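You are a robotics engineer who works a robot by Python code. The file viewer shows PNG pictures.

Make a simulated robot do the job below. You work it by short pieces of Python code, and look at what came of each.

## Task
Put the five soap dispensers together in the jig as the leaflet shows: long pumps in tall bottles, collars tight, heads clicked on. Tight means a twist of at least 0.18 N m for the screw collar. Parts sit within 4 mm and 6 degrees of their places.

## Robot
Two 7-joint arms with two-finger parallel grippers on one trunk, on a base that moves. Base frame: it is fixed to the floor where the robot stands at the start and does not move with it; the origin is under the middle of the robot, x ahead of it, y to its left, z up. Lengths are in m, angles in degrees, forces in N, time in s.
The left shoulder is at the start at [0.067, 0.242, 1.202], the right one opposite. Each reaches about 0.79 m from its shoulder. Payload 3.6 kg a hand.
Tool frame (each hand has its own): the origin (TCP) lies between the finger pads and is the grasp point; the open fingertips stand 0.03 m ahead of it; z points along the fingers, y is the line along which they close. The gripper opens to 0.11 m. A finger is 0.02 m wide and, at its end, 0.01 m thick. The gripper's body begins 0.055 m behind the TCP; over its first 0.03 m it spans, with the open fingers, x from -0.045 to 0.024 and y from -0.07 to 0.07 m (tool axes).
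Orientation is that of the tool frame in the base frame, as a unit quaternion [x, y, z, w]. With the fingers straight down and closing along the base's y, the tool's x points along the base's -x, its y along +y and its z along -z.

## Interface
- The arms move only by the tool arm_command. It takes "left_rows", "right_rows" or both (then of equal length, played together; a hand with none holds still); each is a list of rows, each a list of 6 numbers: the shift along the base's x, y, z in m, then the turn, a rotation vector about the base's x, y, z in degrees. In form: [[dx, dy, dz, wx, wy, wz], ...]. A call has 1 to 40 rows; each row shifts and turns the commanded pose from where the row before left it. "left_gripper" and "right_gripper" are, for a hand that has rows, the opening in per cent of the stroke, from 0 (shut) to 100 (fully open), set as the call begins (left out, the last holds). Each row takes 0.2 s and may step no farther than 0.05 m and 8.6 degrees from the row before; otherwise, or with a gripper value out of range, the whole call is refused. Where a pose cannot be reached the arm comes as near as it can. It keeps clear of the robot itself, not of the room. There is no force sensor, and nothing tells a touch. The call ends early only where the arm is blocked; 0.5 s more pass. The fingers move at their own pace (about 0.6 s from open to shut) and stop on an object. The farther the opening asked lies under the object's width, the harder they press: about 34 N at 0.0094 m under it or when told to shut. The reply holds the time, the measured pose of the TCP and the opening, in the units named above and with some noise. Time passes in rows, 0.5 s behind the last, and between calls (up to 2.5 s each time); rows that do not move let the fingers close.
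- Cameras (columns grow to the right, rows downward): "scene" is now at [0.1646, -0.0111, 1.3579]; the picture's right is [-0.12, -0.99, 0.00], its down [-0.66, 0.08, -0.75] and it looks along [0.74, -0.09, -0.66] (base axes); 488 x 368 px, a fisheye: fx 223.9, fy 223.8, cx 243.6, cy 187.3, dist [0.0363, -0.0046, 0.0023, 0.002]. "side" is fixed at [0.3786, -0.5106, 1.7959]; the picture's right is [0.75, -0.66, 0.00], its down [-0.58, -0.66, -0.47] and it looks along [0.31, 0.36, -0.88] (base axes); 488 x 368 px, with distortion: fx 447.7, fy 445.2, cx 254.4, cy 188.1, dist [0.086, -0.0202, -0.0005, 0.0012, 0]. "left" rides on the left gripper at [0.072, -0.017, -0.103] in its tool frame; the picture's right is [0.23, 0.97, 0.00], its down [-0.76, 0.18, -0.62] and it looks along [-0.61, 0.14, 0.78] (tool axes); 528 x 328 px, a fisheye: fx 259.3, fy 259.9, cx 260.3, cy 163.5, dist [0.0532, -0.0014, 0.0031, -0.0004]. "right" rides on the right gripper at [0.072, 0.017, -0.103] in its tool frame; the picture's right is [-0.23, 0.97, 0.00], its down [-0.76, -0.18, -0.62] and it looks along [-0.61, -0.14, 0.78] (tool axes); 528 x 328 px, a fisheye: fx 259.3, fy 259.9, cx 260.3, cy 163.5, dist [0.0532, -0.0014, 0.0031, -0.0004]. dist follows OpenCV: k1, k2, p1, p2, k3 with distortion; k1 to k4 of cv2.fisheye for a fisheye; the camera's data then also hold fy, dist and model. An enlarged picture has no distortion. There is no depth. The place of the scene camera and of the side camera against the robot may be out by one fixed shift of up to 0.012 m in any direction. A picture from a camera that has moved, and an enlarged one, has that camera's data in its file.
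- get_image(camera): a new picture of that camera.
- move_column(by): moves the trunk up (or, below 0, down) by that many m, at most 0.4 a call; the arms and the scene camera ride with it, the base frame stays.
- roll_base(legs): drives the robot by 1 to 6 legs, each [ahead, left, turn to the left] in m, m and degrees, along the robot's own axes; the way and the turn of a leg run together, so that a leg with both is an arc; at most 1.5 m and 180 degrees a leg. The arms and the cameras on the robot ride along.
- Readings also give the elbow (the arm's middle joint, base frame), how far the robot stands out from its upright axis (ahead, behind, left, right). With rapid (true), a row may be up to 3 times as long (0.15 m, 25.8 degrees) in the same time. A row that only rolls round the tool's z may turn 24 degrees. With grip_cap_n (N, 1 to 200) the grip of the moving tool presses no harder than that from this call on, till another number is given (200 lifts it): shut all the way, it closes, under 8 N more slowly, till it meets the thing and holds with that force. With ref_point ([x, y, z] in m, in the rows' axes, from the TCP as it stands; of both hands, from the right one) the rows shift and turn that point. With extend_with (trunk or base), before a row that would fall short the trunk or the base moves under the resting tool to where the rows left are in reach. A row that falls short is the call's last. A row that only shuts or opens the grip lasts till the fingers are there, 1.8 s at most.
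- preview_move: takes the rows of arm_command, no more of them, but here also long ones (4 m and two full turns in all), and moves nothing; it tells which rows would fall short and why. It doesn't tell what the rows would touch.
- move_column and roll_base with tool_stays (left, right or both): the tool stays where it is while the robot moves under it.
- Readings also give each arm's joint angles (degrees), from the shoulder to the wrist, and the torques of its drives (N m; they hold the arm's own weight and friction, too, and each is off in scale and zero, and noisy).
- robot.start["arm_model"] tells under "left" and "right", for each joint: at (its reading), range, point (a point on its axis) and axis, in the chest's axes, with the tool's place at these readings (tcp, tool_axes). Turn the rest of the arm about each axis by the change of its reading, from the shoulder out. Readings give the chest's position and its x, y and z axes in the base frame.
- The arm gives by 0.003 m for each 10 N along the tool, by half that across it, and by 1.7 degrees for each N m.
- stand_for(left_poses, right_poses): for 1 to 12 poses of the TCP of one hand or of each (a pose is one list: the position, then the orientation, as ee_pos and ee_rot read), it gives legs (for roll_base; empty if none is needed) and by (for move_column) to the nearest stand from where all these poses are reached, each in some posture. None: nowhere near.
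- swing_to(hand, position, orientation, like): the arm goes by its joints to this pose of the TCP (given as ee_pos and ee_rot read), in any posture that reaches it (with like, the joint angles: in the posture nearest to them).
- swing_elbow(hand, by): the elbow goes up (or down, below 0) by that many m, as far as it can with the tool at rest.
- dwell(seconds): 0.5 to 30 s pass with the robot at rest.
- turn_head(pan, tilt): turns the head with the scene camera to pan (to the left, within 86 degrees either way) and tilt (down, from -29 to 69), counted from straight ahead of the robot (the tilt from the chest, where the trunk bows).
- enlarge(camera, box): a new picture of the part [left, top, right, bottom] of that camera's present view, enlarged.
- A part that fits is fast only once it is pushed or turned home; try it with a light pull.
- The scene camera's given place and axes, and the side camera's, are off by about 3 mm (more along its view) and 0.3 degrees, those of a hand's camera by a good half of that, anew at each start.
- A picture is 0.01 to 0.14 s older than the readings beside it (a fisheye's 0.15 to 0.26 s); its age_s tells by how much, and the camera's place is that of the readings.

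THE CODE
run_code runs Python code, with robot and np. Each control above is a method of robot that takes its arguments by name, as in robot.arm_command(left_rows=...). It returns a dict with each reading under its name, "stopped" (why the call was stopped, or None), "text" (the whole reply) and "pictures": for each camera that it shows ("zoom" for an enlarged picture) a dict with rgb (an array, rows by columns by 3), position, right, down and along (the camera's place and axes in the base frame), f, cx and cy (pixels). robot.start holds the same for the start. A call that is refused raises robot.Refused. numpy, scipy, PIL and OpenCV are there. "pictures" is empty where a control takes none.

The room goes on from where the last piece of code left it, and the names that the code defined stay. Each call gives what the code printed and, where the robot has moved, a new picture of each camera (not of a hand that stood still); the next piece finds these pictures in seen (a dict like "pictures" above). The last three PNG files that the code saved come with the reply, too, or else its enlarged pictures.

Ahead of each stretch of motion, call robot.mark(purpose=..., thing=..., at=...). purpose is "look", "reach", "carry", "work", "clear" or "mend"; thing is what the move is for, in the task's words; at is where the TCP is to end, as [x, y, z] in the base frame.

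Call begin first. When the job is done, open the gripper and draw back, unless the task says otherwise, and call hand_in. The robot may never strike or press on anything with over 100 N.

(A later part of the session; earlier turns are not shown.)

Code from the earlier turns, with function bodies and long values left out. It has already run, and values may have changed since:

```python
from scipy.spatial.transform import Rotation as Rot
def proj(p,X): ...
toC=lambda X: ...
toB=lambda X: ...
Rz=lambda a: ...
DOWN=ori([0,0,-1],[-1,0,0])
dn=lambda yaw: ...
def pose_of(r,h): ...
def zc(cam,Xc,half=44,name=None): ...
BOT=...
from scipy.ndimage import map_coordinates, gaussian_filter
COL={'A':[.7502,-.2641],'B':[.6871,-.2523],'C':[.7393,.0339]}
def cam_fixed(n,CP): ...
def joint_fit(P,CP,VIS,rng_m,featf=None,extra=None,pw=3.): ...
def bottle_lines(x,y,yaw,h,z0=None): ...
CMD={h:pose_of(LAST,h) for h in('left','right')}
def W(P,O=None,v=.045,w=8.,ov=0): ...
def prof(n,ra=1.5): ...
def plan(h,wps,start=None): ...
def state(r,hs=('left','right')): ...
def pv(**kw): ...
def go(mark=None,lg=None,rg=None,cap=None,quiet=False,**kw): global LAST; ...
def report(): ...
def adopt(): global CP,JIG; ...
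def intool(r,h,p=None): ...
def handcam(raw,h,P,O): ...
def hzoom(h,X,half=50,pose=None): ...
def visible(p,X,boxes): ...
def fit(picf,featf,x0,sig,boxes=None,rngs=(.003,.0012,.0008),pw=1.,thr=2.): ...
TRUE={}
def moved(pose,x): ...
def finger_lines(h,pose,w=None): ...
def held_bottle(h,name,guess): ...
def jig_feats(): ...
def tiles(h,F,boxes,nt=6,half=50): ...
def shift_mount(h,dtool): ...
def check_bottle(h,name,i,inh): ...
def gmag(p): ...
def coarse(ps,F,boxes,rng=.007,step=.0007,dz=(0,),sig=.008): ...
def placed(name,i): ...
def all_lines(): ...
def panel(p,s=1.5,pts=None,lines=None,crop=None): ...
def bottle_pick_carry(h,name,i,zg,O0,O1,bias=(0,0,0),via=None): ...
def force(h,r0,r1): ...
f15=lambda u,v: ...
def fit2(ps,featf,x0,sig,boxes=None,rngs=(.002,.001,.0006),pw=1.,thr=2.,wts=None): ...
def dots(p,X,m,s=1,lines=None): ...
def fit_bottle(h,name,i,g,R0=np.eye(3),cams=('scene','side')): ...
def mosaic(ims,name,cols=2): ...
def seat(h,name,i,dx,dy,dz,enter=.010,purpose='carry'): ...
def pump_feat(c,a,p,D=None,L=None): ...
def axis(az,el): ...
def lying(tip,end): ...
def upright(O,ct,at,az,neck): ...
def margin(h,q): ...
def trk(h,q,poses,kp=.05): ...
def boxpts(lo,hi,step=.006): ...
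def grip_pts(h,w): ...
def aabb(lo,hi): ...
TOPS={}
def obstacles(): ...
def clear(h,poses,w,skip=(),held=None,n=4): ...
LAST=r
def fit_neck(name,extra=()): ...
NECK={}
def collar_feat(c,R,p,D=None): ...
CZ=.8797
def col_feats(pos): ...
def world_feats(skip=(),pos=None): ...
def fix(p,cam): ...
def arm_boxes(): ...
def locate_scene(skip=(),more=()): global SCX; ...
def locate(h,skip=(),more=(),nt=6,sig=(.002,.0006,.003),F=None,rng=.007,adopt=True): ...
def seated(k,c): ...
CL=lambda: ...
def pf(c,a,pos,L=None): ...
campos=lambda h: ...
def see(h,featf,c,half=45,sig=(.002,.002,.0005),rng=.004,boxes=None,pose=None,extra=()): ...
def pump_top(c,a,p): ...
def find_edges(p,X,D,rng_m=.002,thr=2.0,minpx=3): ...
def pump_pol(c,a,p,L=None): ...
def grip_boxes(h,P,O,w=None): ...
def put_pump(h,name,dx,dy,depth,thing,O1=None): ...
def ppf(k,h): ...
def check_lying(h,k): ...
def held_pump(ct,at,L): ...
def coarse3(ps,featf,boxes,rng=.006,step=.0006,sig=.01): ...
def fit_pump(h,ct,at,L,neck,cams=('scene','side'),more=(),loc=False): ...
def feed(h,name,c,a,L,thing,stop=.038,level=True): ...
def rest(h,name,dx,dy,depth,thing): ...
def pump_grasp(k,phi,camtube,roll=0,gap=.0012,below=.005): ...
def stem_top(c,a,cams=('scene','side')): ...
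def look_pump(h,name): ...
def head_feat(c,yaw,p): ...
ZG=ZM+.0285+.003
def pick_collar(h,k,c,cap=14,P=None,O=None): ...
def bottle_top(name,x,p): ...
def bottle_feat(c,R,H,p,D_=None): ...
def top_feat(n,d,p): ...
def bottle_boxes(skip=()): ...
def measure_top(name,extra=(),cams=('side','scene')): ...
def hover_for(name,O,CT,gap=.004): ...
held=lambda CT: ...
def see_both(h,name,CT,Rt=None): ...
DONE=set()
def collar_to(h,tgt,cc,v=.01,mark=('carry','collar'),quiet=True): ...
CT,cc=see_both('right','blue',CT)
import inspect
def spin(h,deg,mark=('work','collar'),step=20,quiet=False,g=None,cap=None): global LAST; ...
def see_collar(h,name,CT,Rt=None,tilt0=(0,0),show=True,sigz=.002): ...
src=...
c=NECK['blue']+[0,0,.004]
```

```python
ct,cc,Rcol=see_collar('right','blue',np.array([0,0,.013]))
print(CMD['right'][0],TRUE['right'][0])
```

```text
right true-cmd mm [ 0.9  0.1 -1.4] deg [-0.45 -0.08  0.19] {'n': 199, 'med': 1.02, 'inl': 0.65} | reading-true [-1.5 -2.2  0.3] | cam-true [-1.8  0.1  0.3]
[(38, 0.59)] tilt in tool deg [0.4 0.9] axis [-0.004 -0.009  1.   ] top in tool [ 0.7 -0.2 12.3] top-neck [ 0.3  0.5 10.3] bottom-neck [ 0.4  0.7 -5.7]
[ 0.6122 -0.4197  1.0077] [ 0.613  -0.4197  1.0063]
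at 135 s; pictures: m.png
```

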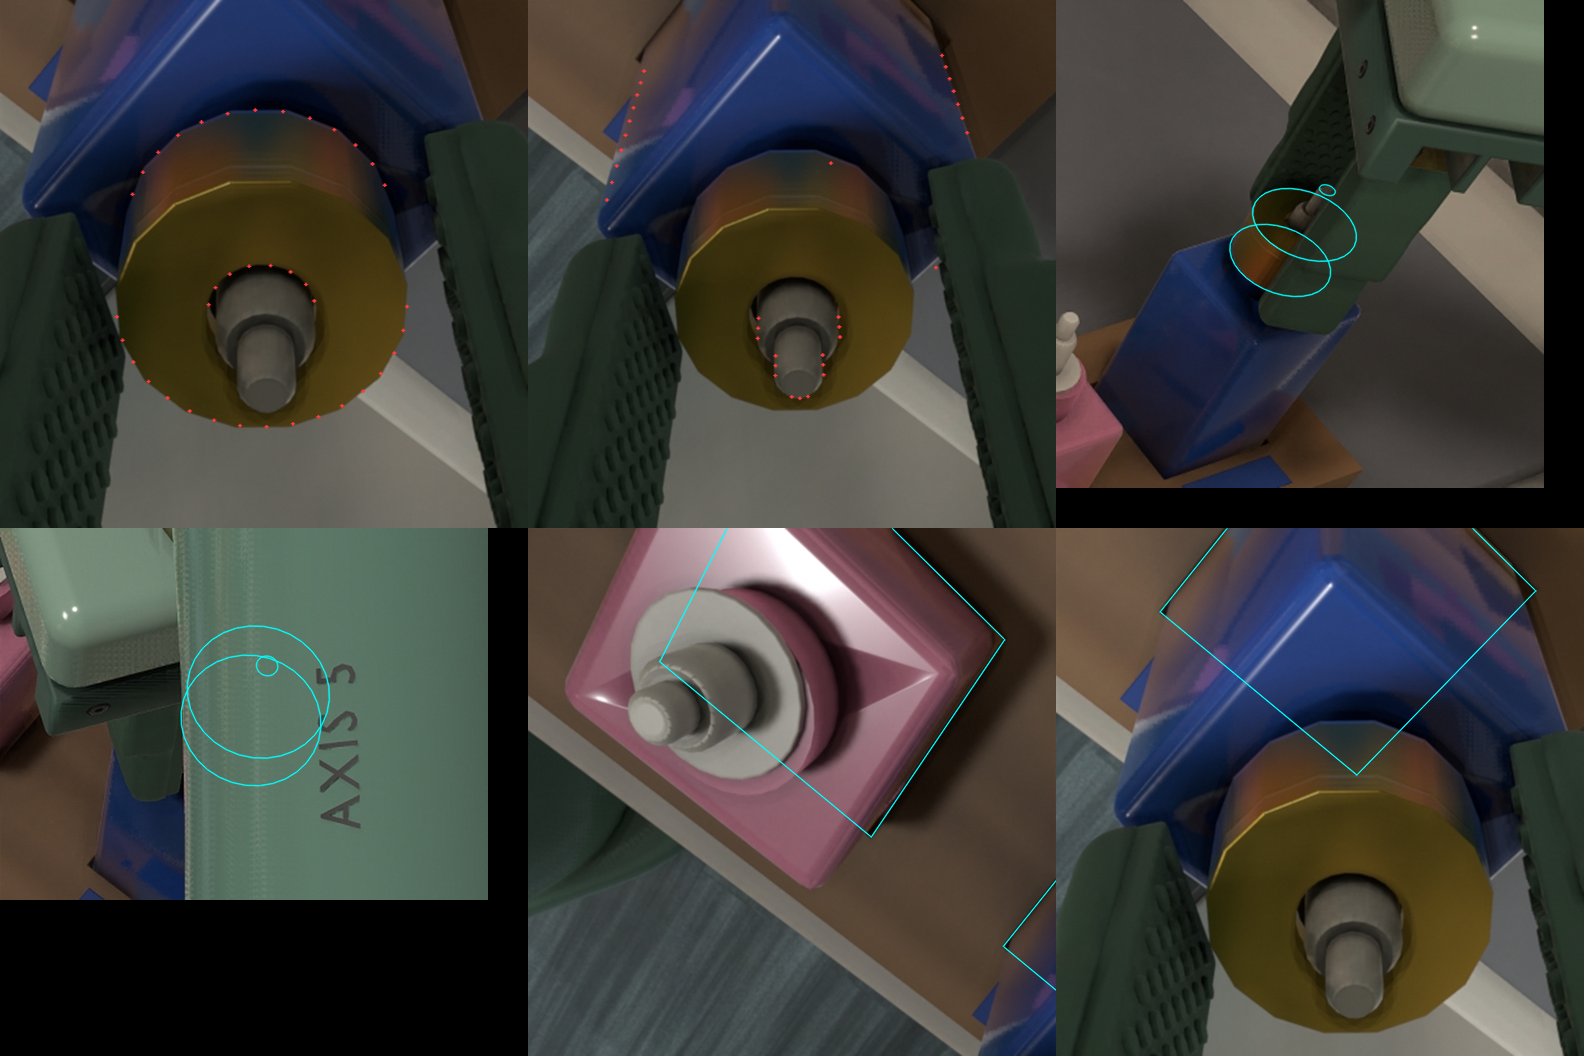

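```python
CMD['right']=(TRUE['right'][0].copy(),CMD['right'][1])
def screw(h,deg,dz=0,mark=('work','collar'),step=22,quiet=False,dxy=(0,0)):
    """first row presses down by dz while the turn starts, then pure rolls"""
    global LAST
    rows=[]; left=deg
    if dz or any(dxy):
        a=float(np.sign(deg)*min(8,abs(deg))); rows.append([*map(float,toB([dxy[0],dxy[1],dz])),0,0,a]); left-=a
    n=int(np.ceil(abs(left)/step-1e-9))
    if n: rows+=[[0,0,0,0,0,left/n]]*n
    P=CMD[h][0]+[dxy[0],dxy[1],dz]
    if mark: robot.mark(purpose=mark[0],thing=mark[1],at=[float(x) for x in toB(P)])
    r=robot.arm_command(**{h+'_rows':rows}); LAST=r
    CMD[h]=(P,Rz(deg)@CMD[h][1])
    if not quiet or r['stopped']: print('t',r['t']); state(r,[h])
    if r['stopped']: print(r['text'])
    return r
r0=go(('reach','collar'),rg=0,cap=14,right=[])
r=screw('right',-180,dz=-.0015)
print(force('right',r0,r))
ct,cc,Rcol=see_collar('right','blue',np.array([0,0,.0123]))
```

```text
rows 1 t 135.7 chest z 1.2061
right P [ 0.612  -0.4219  1.0071] dP mm [-1.  -2.3  0.8] dR [-0.1 -0.   0.3] grip 0.0293 
   q [119.2, 85.4, -114.2, 124.0, -123.5, 105.3, -50.7] tau [8.64, -4.32, 6.79, 0.12, -0.02, -0.09, -0.07] elbow [ 0.365 -0.573  1.215]
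t 138.0
right P [ 0.6119 -0.421   1.0053] dP mm [-1.2 -1.3  0.5] dR [0.2 0.2 0.3] grip 0.0292 
   q [115.1, 85.7, -109.9, 123.7, -123.4, 105.6, 128.5] tau [8.07, -4.02, 6.23, 0.18, -0.29, 0.03, -0.03] elbow [ 0.366 -0.573  1.209]
[0.5 1.9 1.5]
right true-cmd mm [-5.  -3.   0.8] deg [0.33 0.17 0.24] {'n': 86, 'med': 0.99, 'inl': 0.65} | reading-true [ 3.8  1.7 -0.2] | cam-true [ 3.2  1.3 -0.4]
[(35, 0.76)] tilt in tool deg [-0.2  0.1] axis [ 0.007 -0.005  1.   ] top in tool [ 0.6 -0.1 11.8] top-neck [-5.3 -3.6 10.1] bottom-neck [-5.4 -3.5 -5.9]
at 138 s; pictures: scene, right, side, m.png
```

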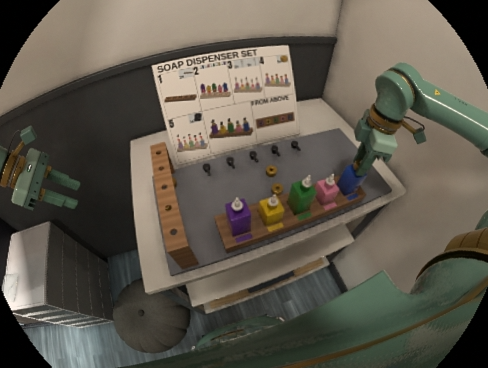

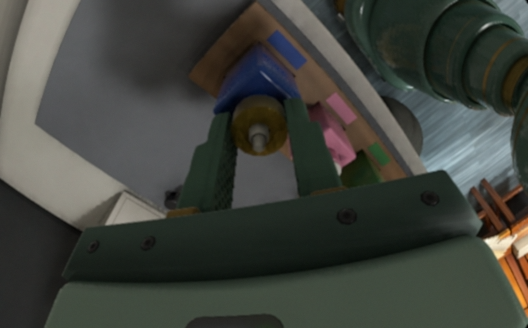

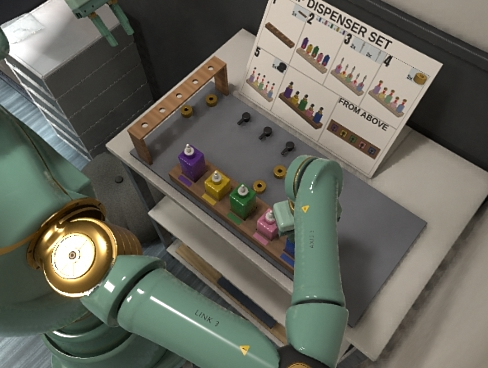

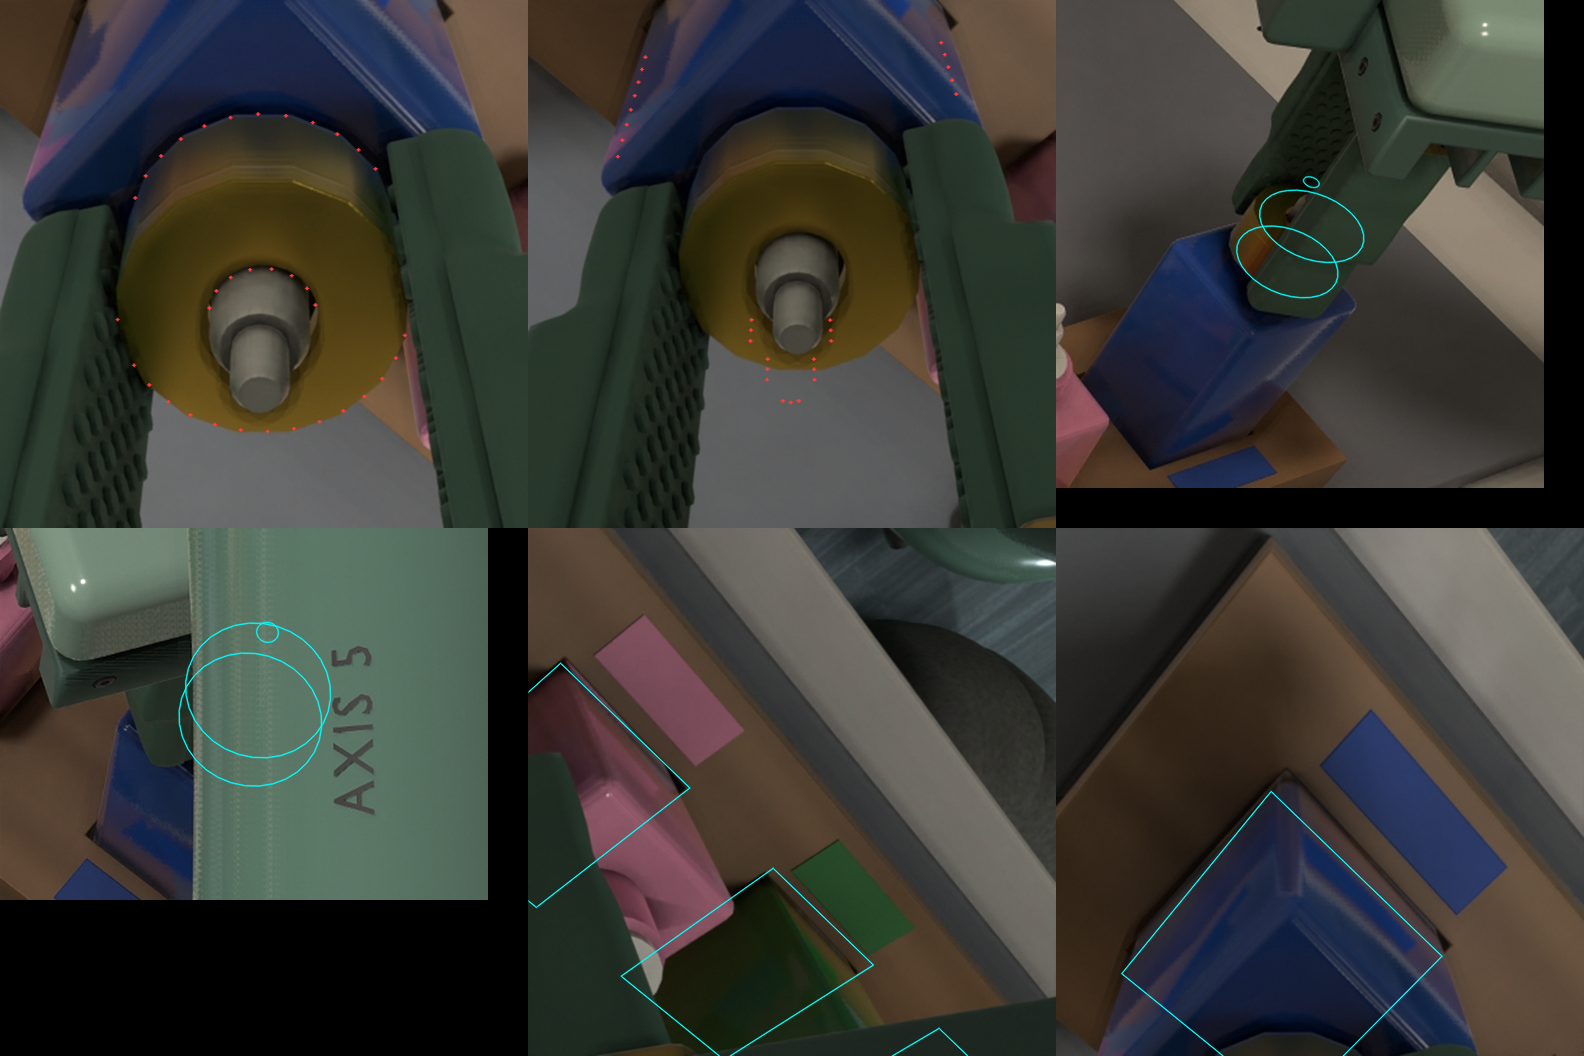

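```python
def collar_h(name,h=None,z0=.009,cams=('scene',),show=True,half=20):
    """height of the collar's top over the neck, with the bottle as the reference"""
    n=NECK[name]; ims=[]; out=[]
    for cam in cams:
        p=zc(cam,n+[0,0,-.004],half); bx=grip_boxes(h,*CMD[h]) if h else []
        hb=[(n+[0,0,z0-.008],Rz(a),np.array([.0135,.0135,.008])) for a in (0,45)]
        def fb(x,p):
            b=BOT[name]; X,D,m=bottle_feat(n+x-[0,0,b[3]],Rz(b[2]),b[3],p); X,D,m=X[:-40],D[:-40],m[:-40]
            return X,D,m&(X[:,2]>n[2]-.05)
        xb,ib=fit2([p],fb,np.zeros(3),[.001,.001,.001],boxes=bx+hb,rngs=(.0015,.001,.0007))
        best=None
        for z in np.arange(.003,.0125,.0015):
            fc=lambda x,p:collar_feat(n+xb+x,np.eye(3),p)
            try: x,ic=fit2([p],fc,[0,0,z],[.0003,.0003,.004],boxes=bx or None,rngs=(.001,.0007,.0005))
            except Exception as e: continue
            sc=ic[0][0]/(.3+ic[0][1])
            if best is None or sc>best[0]: best=(sc,x,ic)
        _,x,ic=best; print(cam,'bottle',np.round(xb*1000,1),ib,'collar-neck',np.round(x*1000,1),ic)
        X,D,m=fc(x,p); X2,D2,m2=fb(xb,p); vis=lambda X,b:visible(p,X,b) if b else np.ones(len(X),bool)
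        ims+=[dots(p,np.r_[X,X2],np.r_[m&vis(X,bx),m2&vis(X2,bx+hb)]),panel(p,1)]; out.append(x[2])
    if show: mosaic(ims,'m',2)
    return out
collar_h('blue','right')
```

```text
scene bottle [ 0.1  0.7 -0.6] [(10, 0.4)] collar-neck [0.1 0.1 3. ] [(7, 0.35)]
at 138 s; pictures: m.png
```

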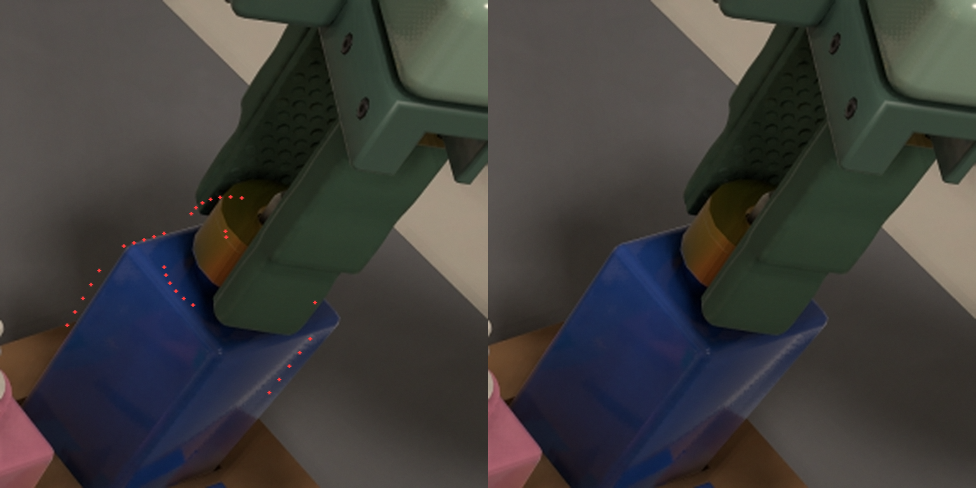

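```python
def escore(p,X,D):
    q=proj(p,toB(X)); t=proj(p,toB(X+D[:,:3]*.001))-q; t/=np.linalg.norm(t,axis=1)[:,None]+1e-9; nx,ny=-t[:,1],t[:,0]
    a,b,c=[map_coordinates(g,[q[:,1],q[:,0]],order=1,mode='nearest') for g in gmag(p)]
    return np.minimum(np.sqrt(np.maximum(0,a*(nx*nx-ny*ny)+4*b*nx*ny+c*(ny*ny-nx*nx))),6)
def collar_h(name,h=None,cams=('scene',),show=True,half=20):
    n=NECK[name]; ims=[]; out=[]
    for cam in cams:
        p=zc(cam,n+[0,0,-.006],half); bx=grip_boxes(h,*CMD[h]) if h else []
        vis=lambda X,b:visible(p,X,b) if b else np.ones(len(X),bool)
        hb=[(n+[0,0,0],Rz(a),np.array([.0135,.0135,.009])) for a in (0,45)]
        def fb(x,p):
            b=BOT[name]; X,D,m=bottle_feat(n+x-[0,0,b[3]],Rz(b[2]),b[3],p); X,D,m=X[:-40],D[:-40],m[:-40]
            return X,D,m&(X[:,2]>max(n[2]-.06,.905))
        X,D,m=fb(np.zeros(3),p); x0=coarse([p],[(X[m],D[m])],bx+hb,rng=.005,step=.0004)
        xb,ib=fit2([p],fb,x0,[.001,.001,.001],boxes=bx+hb,rngs=(.001,.0007))
        zs=np.arange(.002,.017,.00025); sc=[]
        for z in zs:
            X,D,m=collar_feat(n+xb+[0,0,z],np.eye(3),p); m=m&vis(X,bx); sc.append(escore(p,X[m],D[m]).mean())
        z=zs[np.argmax(sc)]; print(cam,'bottle',np.round(xb*1000,1),ib,'collar top over neck mm',round(z*1000,2),'score',round(max(sc),1),round(float(np.median(sc)),1))
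        X,D,m=collar_feat(n+xb+[0,0,z],np.eye(3),p); X2,D2,m2=fb(xb,p)
        ims+=[dots(p,np.r_[X,X2],np.r_[m&vis(X,bx),m2&vis(X2,bx+hb)])]; out.append(z)
    if h:
        ims.append(panel(hzoom(h,n+[0,0,.004],50),1))
    if show: mosaic(ims,'m',3)
    return out
collar_h('blue','right')
```

```text
scene bottle [-0.9 -2.5  0.8] [(17, 0.58)] collar top over neck mm 8.5 score 5.6 4.9
at 138 s; pictures: m.png
```

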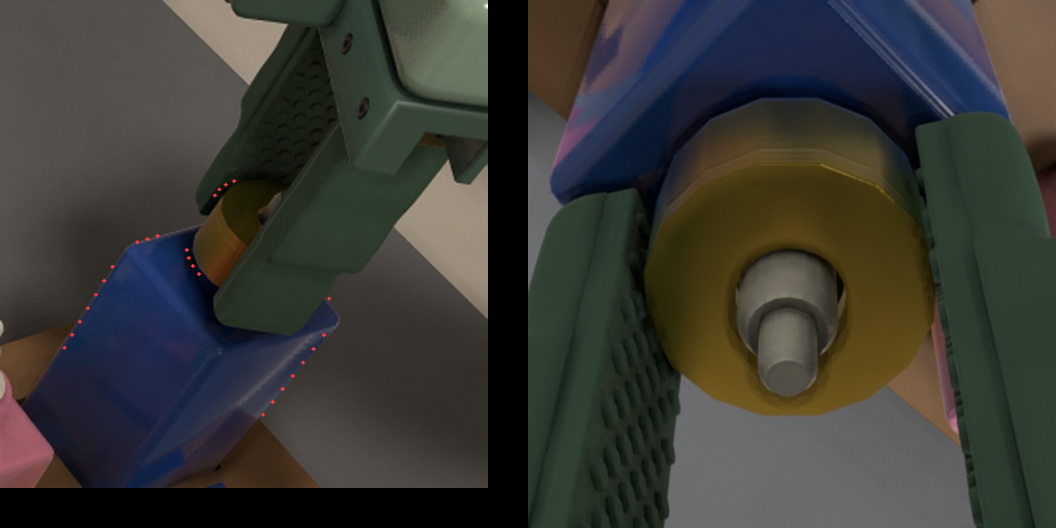

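```python
def unwind(h,deg,g=39,dz=0,quiet=False,step=23.5):
    global LAST
    n=int(np.ceil(abs(deg)/step-1e-9)); rows=[[0.]*6]+[[0,0,0,0,0,deg/n]]*n
    robot.mark(purpose='reach',thing='collar',at=[float(x) for x in toB(CMD[h][0])])
    r=robot.arm_command(**{h+'_rows':rows,h+'_gripper':g/110*100}); LAST=r
    CMD[h]=(CMD[h][0],Rz(deg)@CMD[h][1])
    if not quiet or r['stopped']: print('t',r['t']); state(r,[h])
    if r['stopped']: print(r['text']); raise RuntimeError('stopped')
    return r
r=unwind('right',275)
collar_h('blue','right',show=False)
ct,cc,Rcol=see_collar('right','blue',np.array([0,0,.0123]))
```

```text
t 141.1
right P [ 0.6119 -0.4215  1.0053] dP mm [-1.2 -1.8  0.5] dR [ 0.2 -0.5  0.4] grip 0.0392 
   q [117.8, 85.8, -113.1, 123.9, -123.3, 104.4, -145.9] tau [8.14, -4.19, 6.45, 0.49, -0.11, 0.09, -0.02] elbow [ 0.36  -0.573  1.211]
scene bottle [ 0.4  0.4 -0.7] [(13, 0.44)] collar top over neck mm 9.25 score 5.6 2.5
right true-cmd mm [ 2.3 -1.1 -0.2] deg [ 0.14 -0.63  0.04] {'n': 138, 'med': 2.0, 'inl': 0.44} | reading-true [-3.4 -0.8  0.7] | cam-true [-4.8 -1.2 -0. ]
[(38, 0.71)] tilt in tool deg [0.3 0.4] axis [-0.002 -0.001  1.   ] top in tool [-0.2  2.5 12.1] top-neck [3.9 0.9 8.9] bottom-neck [ 3.9  0.9 -7.1]
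at 141 s; pictures: scene, right, side, m.png
```

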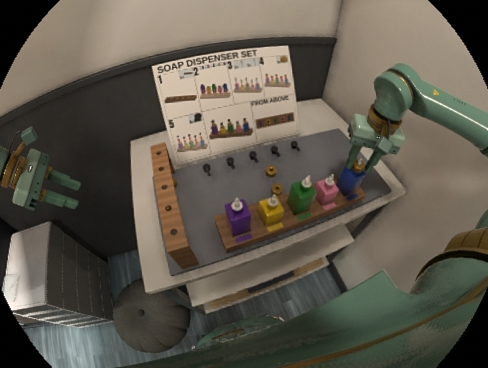

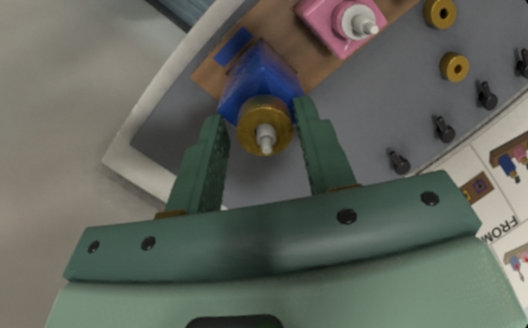

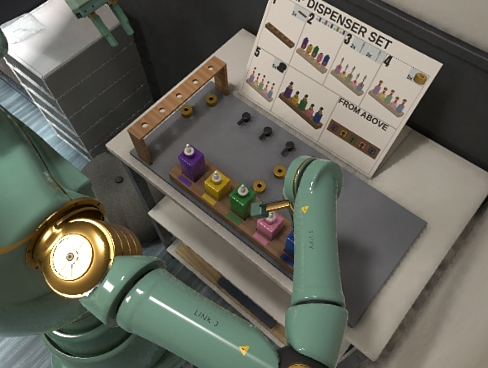

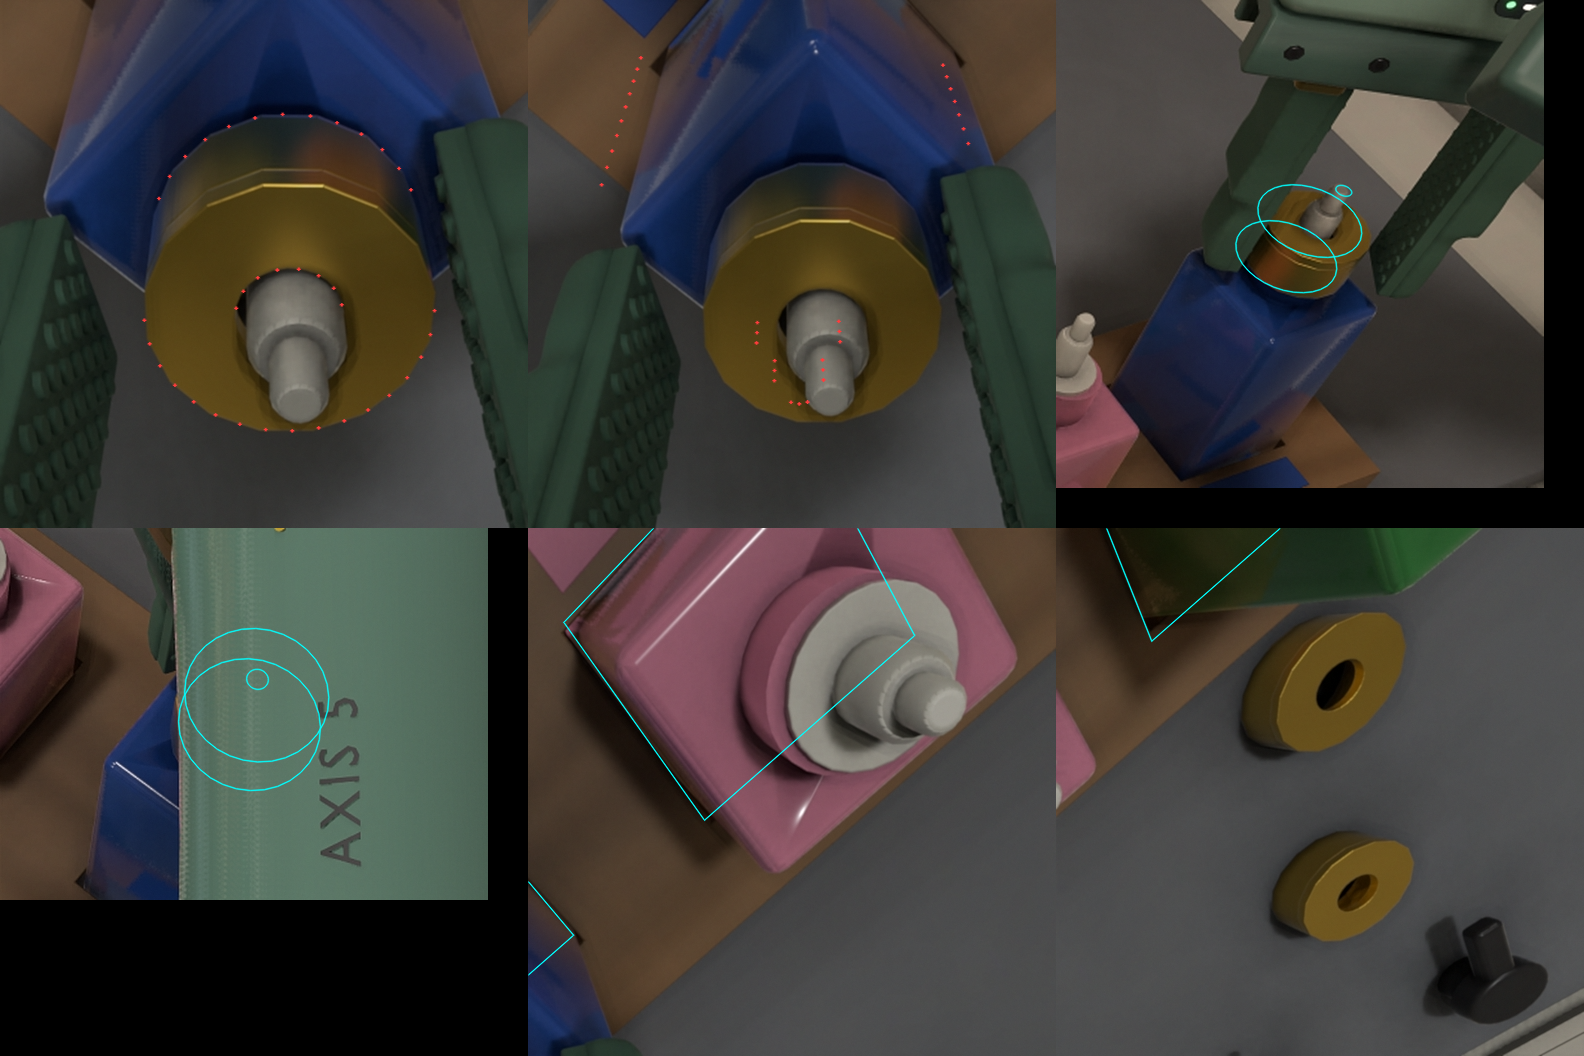

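```python
def see_rel(h,CT0=(0,0,.012),Rt=None,show=True,half=50):
    """the collar in the tool's axes, by the hand camera alone"""
    Rt=DOWN.T if Rt is None else Rt
    P,O=CMD[h]; cc=P+O@np.array(CT0)
    dx,im=see(h,lambda x,p:collar_feat(cc+x,O@Rt,p),cc,half=half,sig=(.002,.002,.002),rng=.004)
    ct=(cc+dx-P)@O; print('collar in tool mm',np.round(ct*1000,1))
    return ct,im
P,O=CMD['right']
go(('reach','collar'),quiet=True,right=[W(P+O@[0,.0022,0],v=.01)])
r0=go(rg=0,cap=14,right=[])
r=screw('right',-295,dz=-.002)
print(force('right',r0,r))
ct,im=see_rel('right')
collar_h('blue','right')
```

```text
rows 1 t 142.6 chest z 1.2078
right P [ 0.6124 -0.4194  1.0058] dP mm [-1.7 -1.6  1. ] dR [ 0.1 -0.3  0.3] grip 0.029 
   q [117.5, 85.1, -113.1, 123.8, -123.1, 104.2, -145.3] tau [8.4, -4.3, 6.66, 0.48, -0.02, 0.01, -0.05] elbow [ 0.367 -0.573  1.213]
t 146.1
right P [ 0.6131 -0.4191  1.0023] dP mm [-1.1 -1.3 -0.5] dR [ 0.2 -0.2  0.2] grip 0.029 
   q [93.9, 85.3, -89.4, 123.6, -125.5, 106.2, 148.9] tau [9.15, -0.36, 6.77, 0.17, 0.01, 0.12, -0.06] elbow [ 0.365 -0.572  1.205]
[ 1.4  1.6 -2.4]
seen shift mm [0.9 0.5 0.2] [(32, 0.28)]
collar in tool mm [-1.  -0.1 11.8]
scene bottle [-0.2  1.  -0.1] [(18, 0.45)] collar top over neck mm 6.5 score 5.5 4.3
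at 146 s; pictures: scene, right, side, m.png
```

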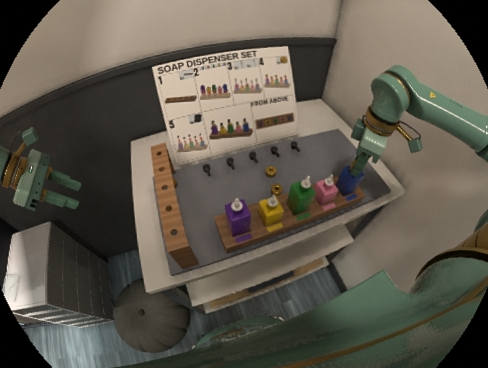

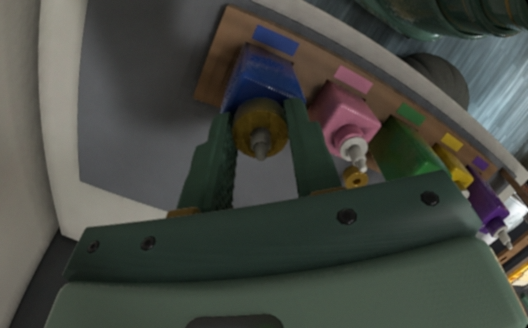

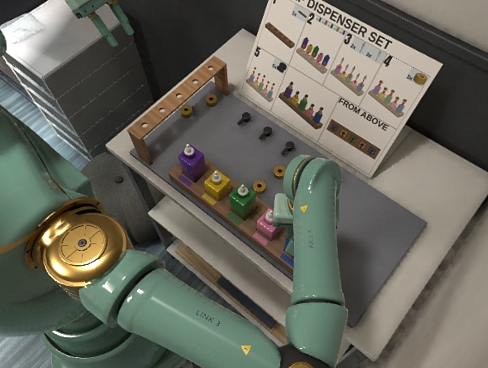

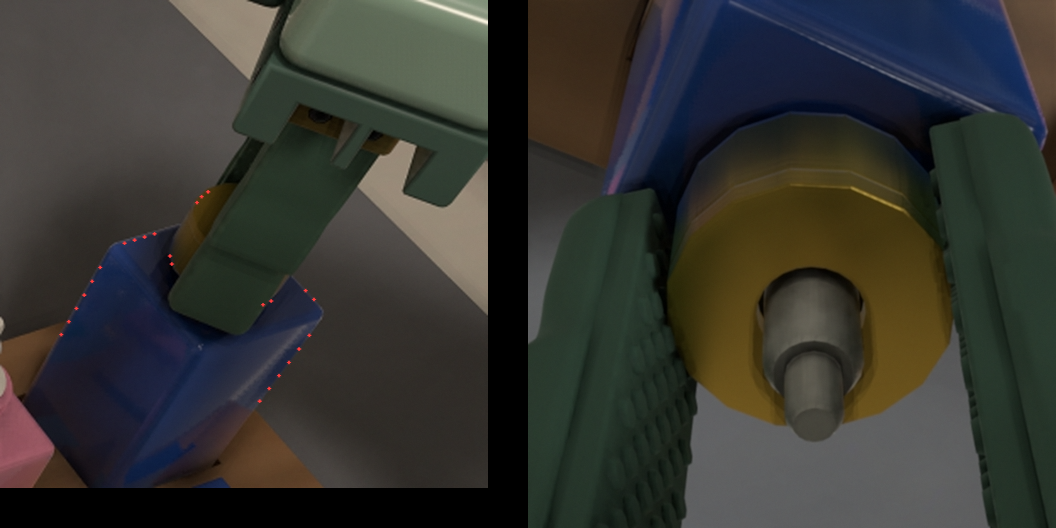

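```python
def regrip(h,deg,g=39,dz=0,dxy=(0,0),quiet=True,step=23.5):
    """open, wind the wrist back (with a small shift in the last row)"""
    global LAST
    P=CMD[h][0]+[dxy[0],dxy[1],dz]
    robot.mark(purpose='reach',thing='collar',at=[float(x) for x in toB(P)])
    robot.arm_command(**{h+'_rows':[[0.]*6],h+'_gripper':g/110*100})
    last=[]; left=deg
    if dz or any(dxy):
        a=float(np.sign(deg)*8); last=[[*map(float,toB([dxy[0],dxy[1],dz])),0,0,a]]; left-=a
    n=int(np.ceil(abs(left)/step-1e-9)); rows=[[0,0,0,0,0,left/n]]*n+last
    r=robot.arm_command(**{h+'_rows':rows}); LAST=r
    CMD[h]=(P,Rz(deg)@CMD[h][1])
    if not quiet or r['stopped']: print('t',r['t']); state(r,[h])
    if r['stopped']: print(r['text']); raise RuntimeError('stopped')
    return r
r=regrip('right',290,dz=.001,quiet=False)
ct,im=see_rel('right')
collar_h('blue','right')
```

```text
t 149.8
right P [ 0.6121 -0.4189  1.0038] dP mm [-2.  -1.1  0. ] dR [-0.2 -0.3  0.6] grip 0.0392 
   q [91.3, 85.2, -87.4, 123.7, -126.0, 105.9, -141.2] tau [8.83, -0.19, 6.54, 0.68, -0.05, 0.09, 0.01] elbow [ 0.369 -0.57   1.207]
seen shift mm [ 0.7 -1.3 -0.4] [(37, 0.77)]
collar in tool mm [-1.3 -0.7 12.4]
scene bottle [-0.2 -0.3  0. ] [(13, 0.11)] collar top over neck mm 7.25 score 5.7 2.7
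at 150 s; pictures: scene, right, side, m.png
```

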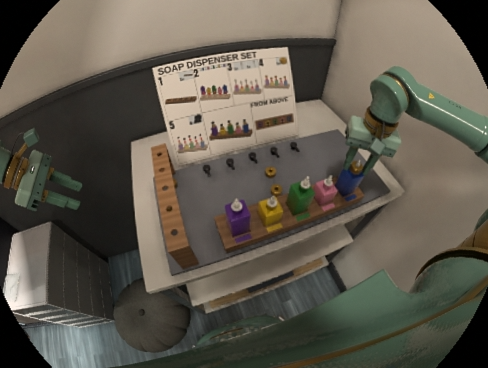

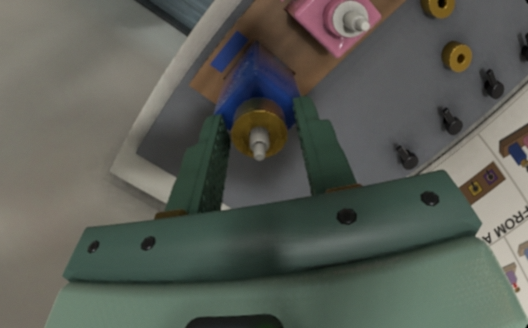

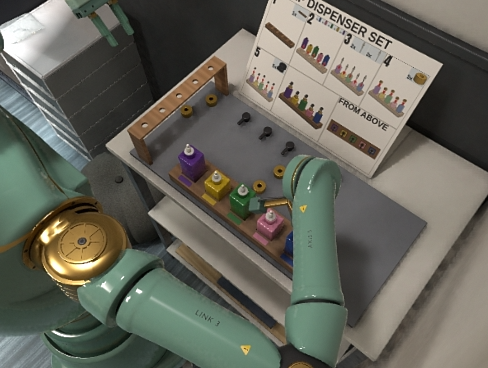

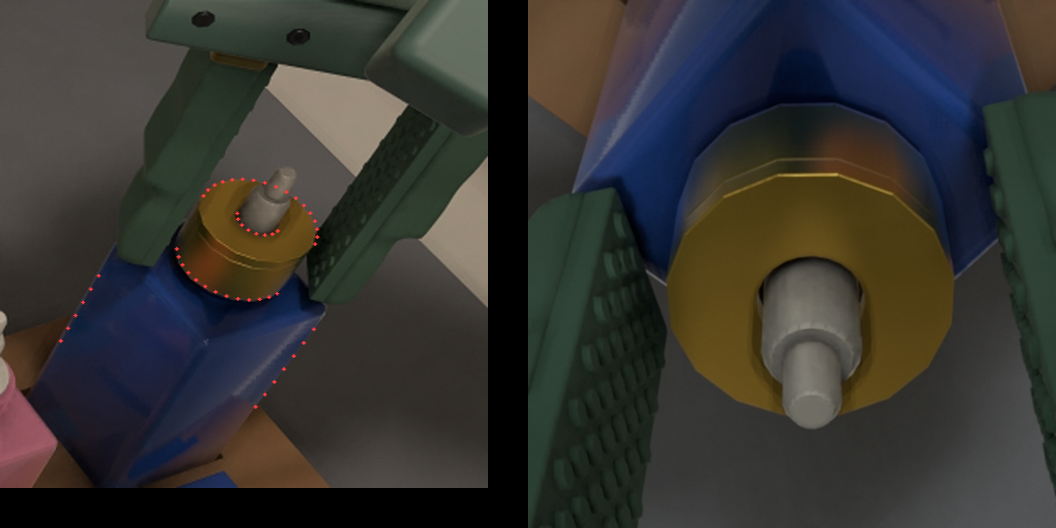

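```python
P,O=CMD['right']
go(('reach','collar'),quiet=True,rg=0,cap=14,right=[W(P+O@[-.0008,0,0],v=.01)])
r0=go(right=[],rg=0,quiet=True)
def t7(h,r): return r[h+'_joint torques'][6]
print(t7('right',r0),r0['right_grip_width'])
for k,(a,dz) in enumerate([(-140,-.0015),(-48,0),(-48,0),(-48,0)]):
    r=screw('right',a,dz=dz,step=24,quiet=True)
    P,O=pose_of(r,'right'); print(a,'t',r['t'],'j7',r['right_joint angles'][6],'tau',t7('right',r),'w',r['right_grip_width'],'dR',np.round(Rot.from_matrix(O@CMD['right'][1].T).as_rotvec(degrees=True),1),'z',round(P[2],4))
    if abs(t7('right',r)+.04)>.14: break
ct,im=see_rel('right')
collar_h('blue','right')
```

```text
0.0 0.0295
-140 t 153.2 j7 -1.9 tau -0.07 w 0.0295 dR [-0.1  0.2  0. ] z 1.0035
-48 t 154.0 j7 45.6 tau -0.08 w 0.0295 dR [0.  0.4 0.2] z 1.003
-48 t 154.9 j7 93.0 tau 0.03 w 0.0295 dR [0.2 0.3 0.5] z 1.003
-48 t 155.7 j7 140.8 tau 0.05 w 0.0295 dR [0.2 0.1 0.6] z 1.0008
seen shift mm [ 0.7  0.5 -1. ] [(35, 0.58)]
collar in tool mm [-0.9 -0.1 13. ]
scene bottle [0.1 0.6 0.2] [(20, 0.6)] collar top over neck mm 4.25 score 6.0 4.4
at 156 s; pictures: scene, right, side, m.png
```

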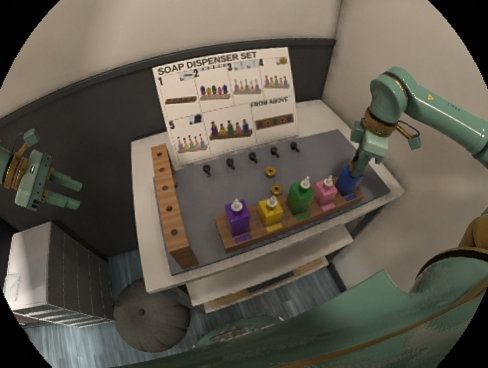

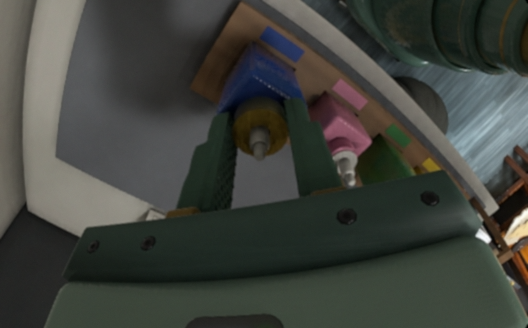

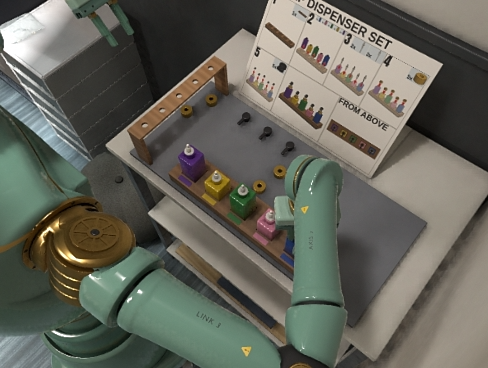

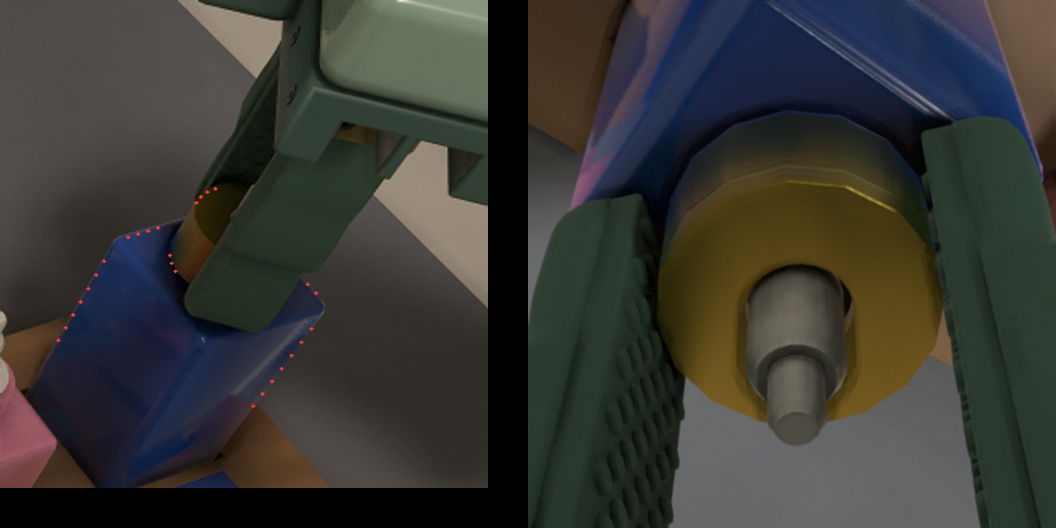

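```python
g=robot.get_image(camera='right'); print([k for k in g if k!='pictures'])
def avg(h,n=12):
    T=[];Q=[];Ps=[];ts=[]
    for i in range(n):
        g=robot.get_image(camera='side')
        if h+'_joint torques' not in g: return None
        T.append(g[h+'_joint torques']); Q.append(g[h+'_joint angles']); Ps.append(pose_of(g,h)[0]); ts.append(g['t'])
    return np.array(T),np.array(Q),np.array(Ps),ts
a=avg('right',6); print(a)
```

```text
['stopped', 'text', 'taken']
None
at 156 s; pictures: none, as the robot has not moved
```

```python
r=screw('right',-18,step=24,quiet=True)
T=[t7('right',r)]; J=[r['right_joint angles'][6]]
for i in range(2):
    r=robot.dwell(seconds=.5); LAST=r; T.append(t7('right',r)); J.append(r['right_joint angles'][6])
print(T,J,r['right_grip_width']); state(r,['right'])
ct,im=see_rel('right')
collar_h('blue','right')
```

```text
[0.11, 0.06, 0.03] [159.0, 159.0, 159.0] 0.0294
right P [ 0.6126 -0.4195  1.0012] dP mm [-2.2 -1.3 -1.1] dR [ 0.1 -0.1  0.6] grip 0.0294 
   q [69.3, 84.6, -64.5, 123.2, -128.0, 108.5, 159.0] tau [8.41, 4.86, 6.41, 0.84, 0.12, 0.27, 0.03] elbow [ 0.364 -0.571  1.199]
seen shift mm [ 0.  -0.  -1.4] [(33, 0.41)]
collar in tool mm [-0.  -0.  13.4]
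scene bottle [-0.2  0.1 -0. ] [(17, 0.37)] collar top over neck mm 4.75 score 5.4 1.4
at 157 s; pictures: scene, right, side, m.png
```

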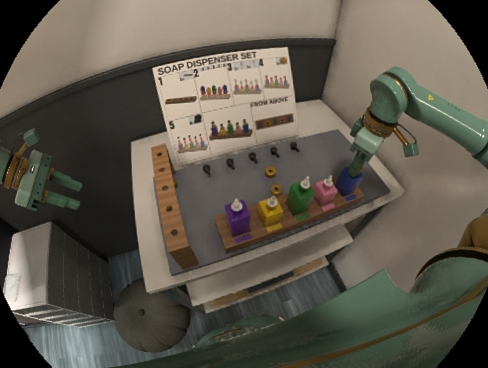

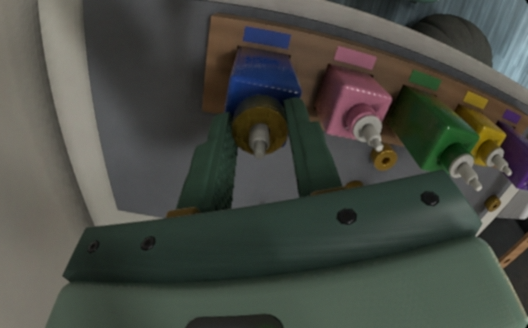

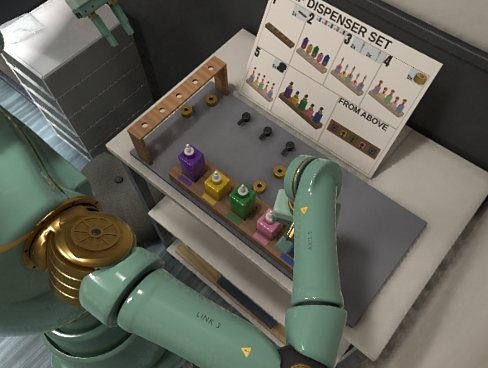

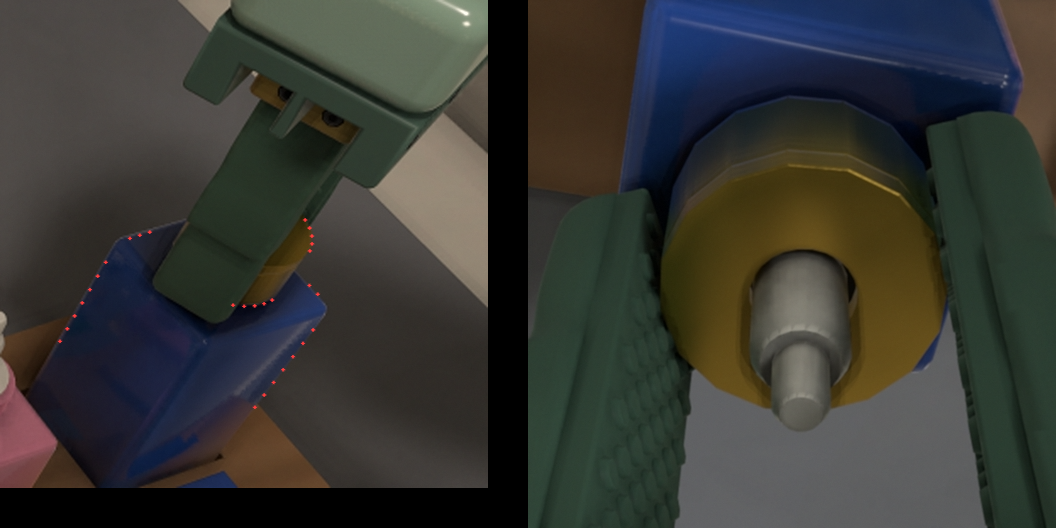

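```python
r=regrip('right',135,g=37,quiet=False)
ct,im=see_rel('right')
r0=go(('work','collar'),right=[],rg=0,cap=200,quiet=True)
print('gripped',t7('right',r0),r0['right_grip_width'])
ims=[panel(hzoom('right',NECK['blue']+[0,0,.004],50),1)]
for k in range(2):
    r=screw('right',-12,step=24,quiet=True)
    P,O=pose_of(r,'right'); print('t',r['t'],'j7',r['right_joint angles'][6],'tau',t7('right',r),'w',r['right_grip_width'],'dR',np.round(Rot.from_matrix(O@CMD['right'][1].T).as_rotvec(degrees=True),1),'z',round(P[2],4))
    ims.append(panel(hzoom('right',NECK['blue']+[0,0,.004],50),1))
    if t7('right',r)>.25: break
mosaic([im]+ims,'m',2)
```

```text
t 159.6
right P [ 0.6141 -0.4208  1.0035] dP mm [-0.7 -2.5  1.2] dR [-0.2  0.5  0.4] grip 0.0374 
   q [78.0, 84.2, -73.7, 122.4, -127.7, 108.5, 24.3] tau [8.16, 2.51, 6.72, 0.21, -0.02, 0.0, -0.01] elbow [ 0.369 -0.573  1.2  ]
seen shift mm [-1.5  1.  -2.1] [(37, 0.42)]
collar in tool mm [-1.8 -0.4 14.1]
gripped -0.02 0.029
t 160.9 j7 35.8 tau 0.39 w 0.0294 dR [-0.2  0.6  1. ] z 1.0035
at 161 s; pictures: scene, right, side, m.png
```

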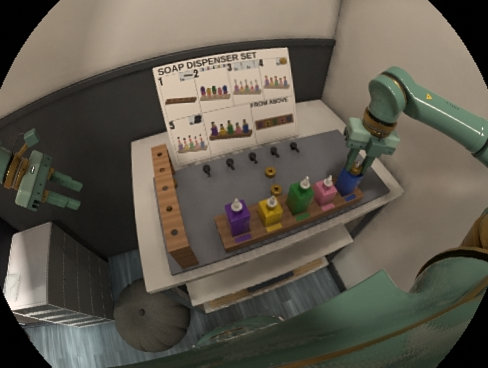

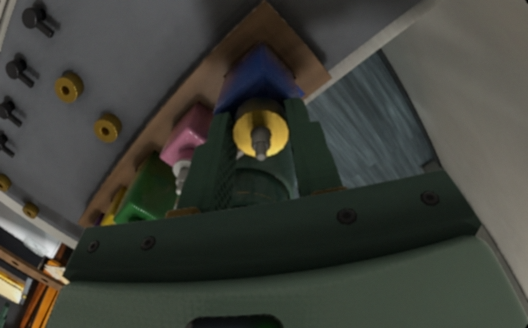

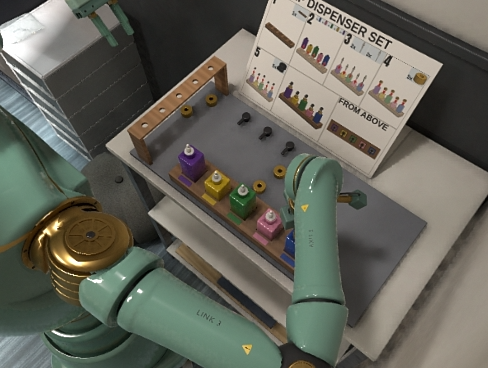

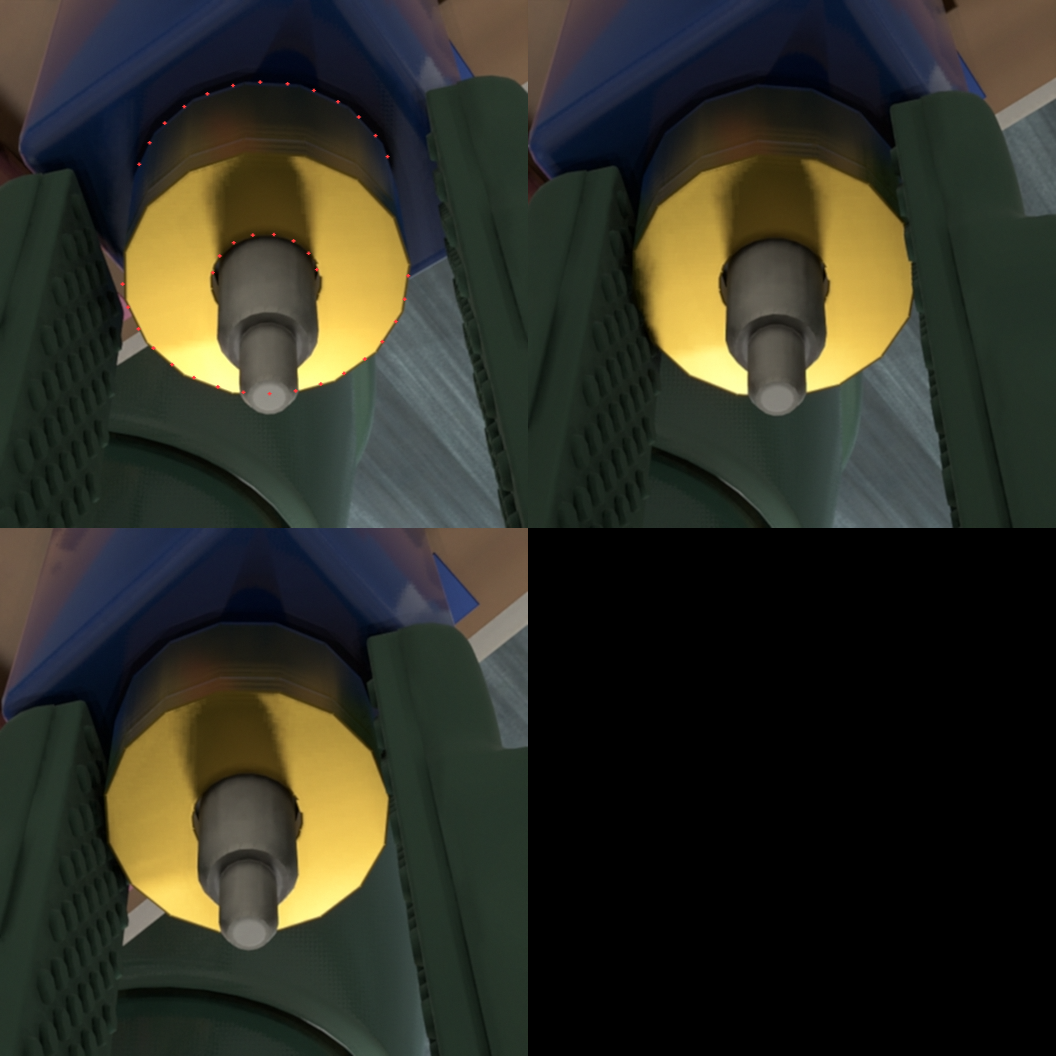

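```python
print(COL, TOPS, DONE)
P,O=CMD['right']; print(P,np.degrees(np.arctan2(-O[1,0],-O[0,0])))
```

```text
{'A': [0.7514, -0.2649], 'B': [0.6887, -0.2531], 'C': [np.float64(0.7410006556021859), np.float64(0.03322237813989516)], 'D': [np.float64(0.8082931669995325), np.float64(0.0077699032281721425)]} {'yellow': (0.005, 0.0255), 'purple': (0.005, 0.0255), 'green': (0.005, 0.0255), 'pink': (0.005, 0.0255), 'blue': (0.005, 0.0255)} set()
[ 0.6148 -0.4182  1.0023] 146.00000000000003
at 161 s; pictures: none, as the robot has not moved
```

```python
DONE.add('blue')
P,O=CMD['right']; O1=dn(-140); cA=np.array([*COL['A'],CZ])
wp=[W(P+[0,0,.045],v=.03),W([cA[0],cA[1],1.02],O1,ov=1),W([cA[0],cA[1],ZG+.04],ov=2,v=.035)]
rows,poses=plan('right',wp); print(len(rows)); clear('right',poses,42,skip=('blue_top',),n=6)
clear('right',[(np.array([cA[0],cA[1],ZG+.04]),O1),(np.array([cA[0],cA[1],ZG]),O1)],42,n=8)
pv(right=wp+[W([cA[0],cA[1],ZG])])
```

```text
14
clear: tip-blue_neck 4 mm @0, tip-blue 5 mm @0, finger-blue_neck 16 mm @0, tip-colA 25 mm @14, finger-blue 32 mm @0, tip-colB 32 mm @14
clear: tip-mat 1 mm @1, tip-colA 2 mm @0, finger-colA 12 mm @1, finger-colB 19 mm @1, tip-colB 21 mm @0, finger-spout3 24 mm @1, tip-spout3 28 mm @0, finger-mat 28 mm @1
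every row is in reach
at 161 s; pictures: scene, side
```

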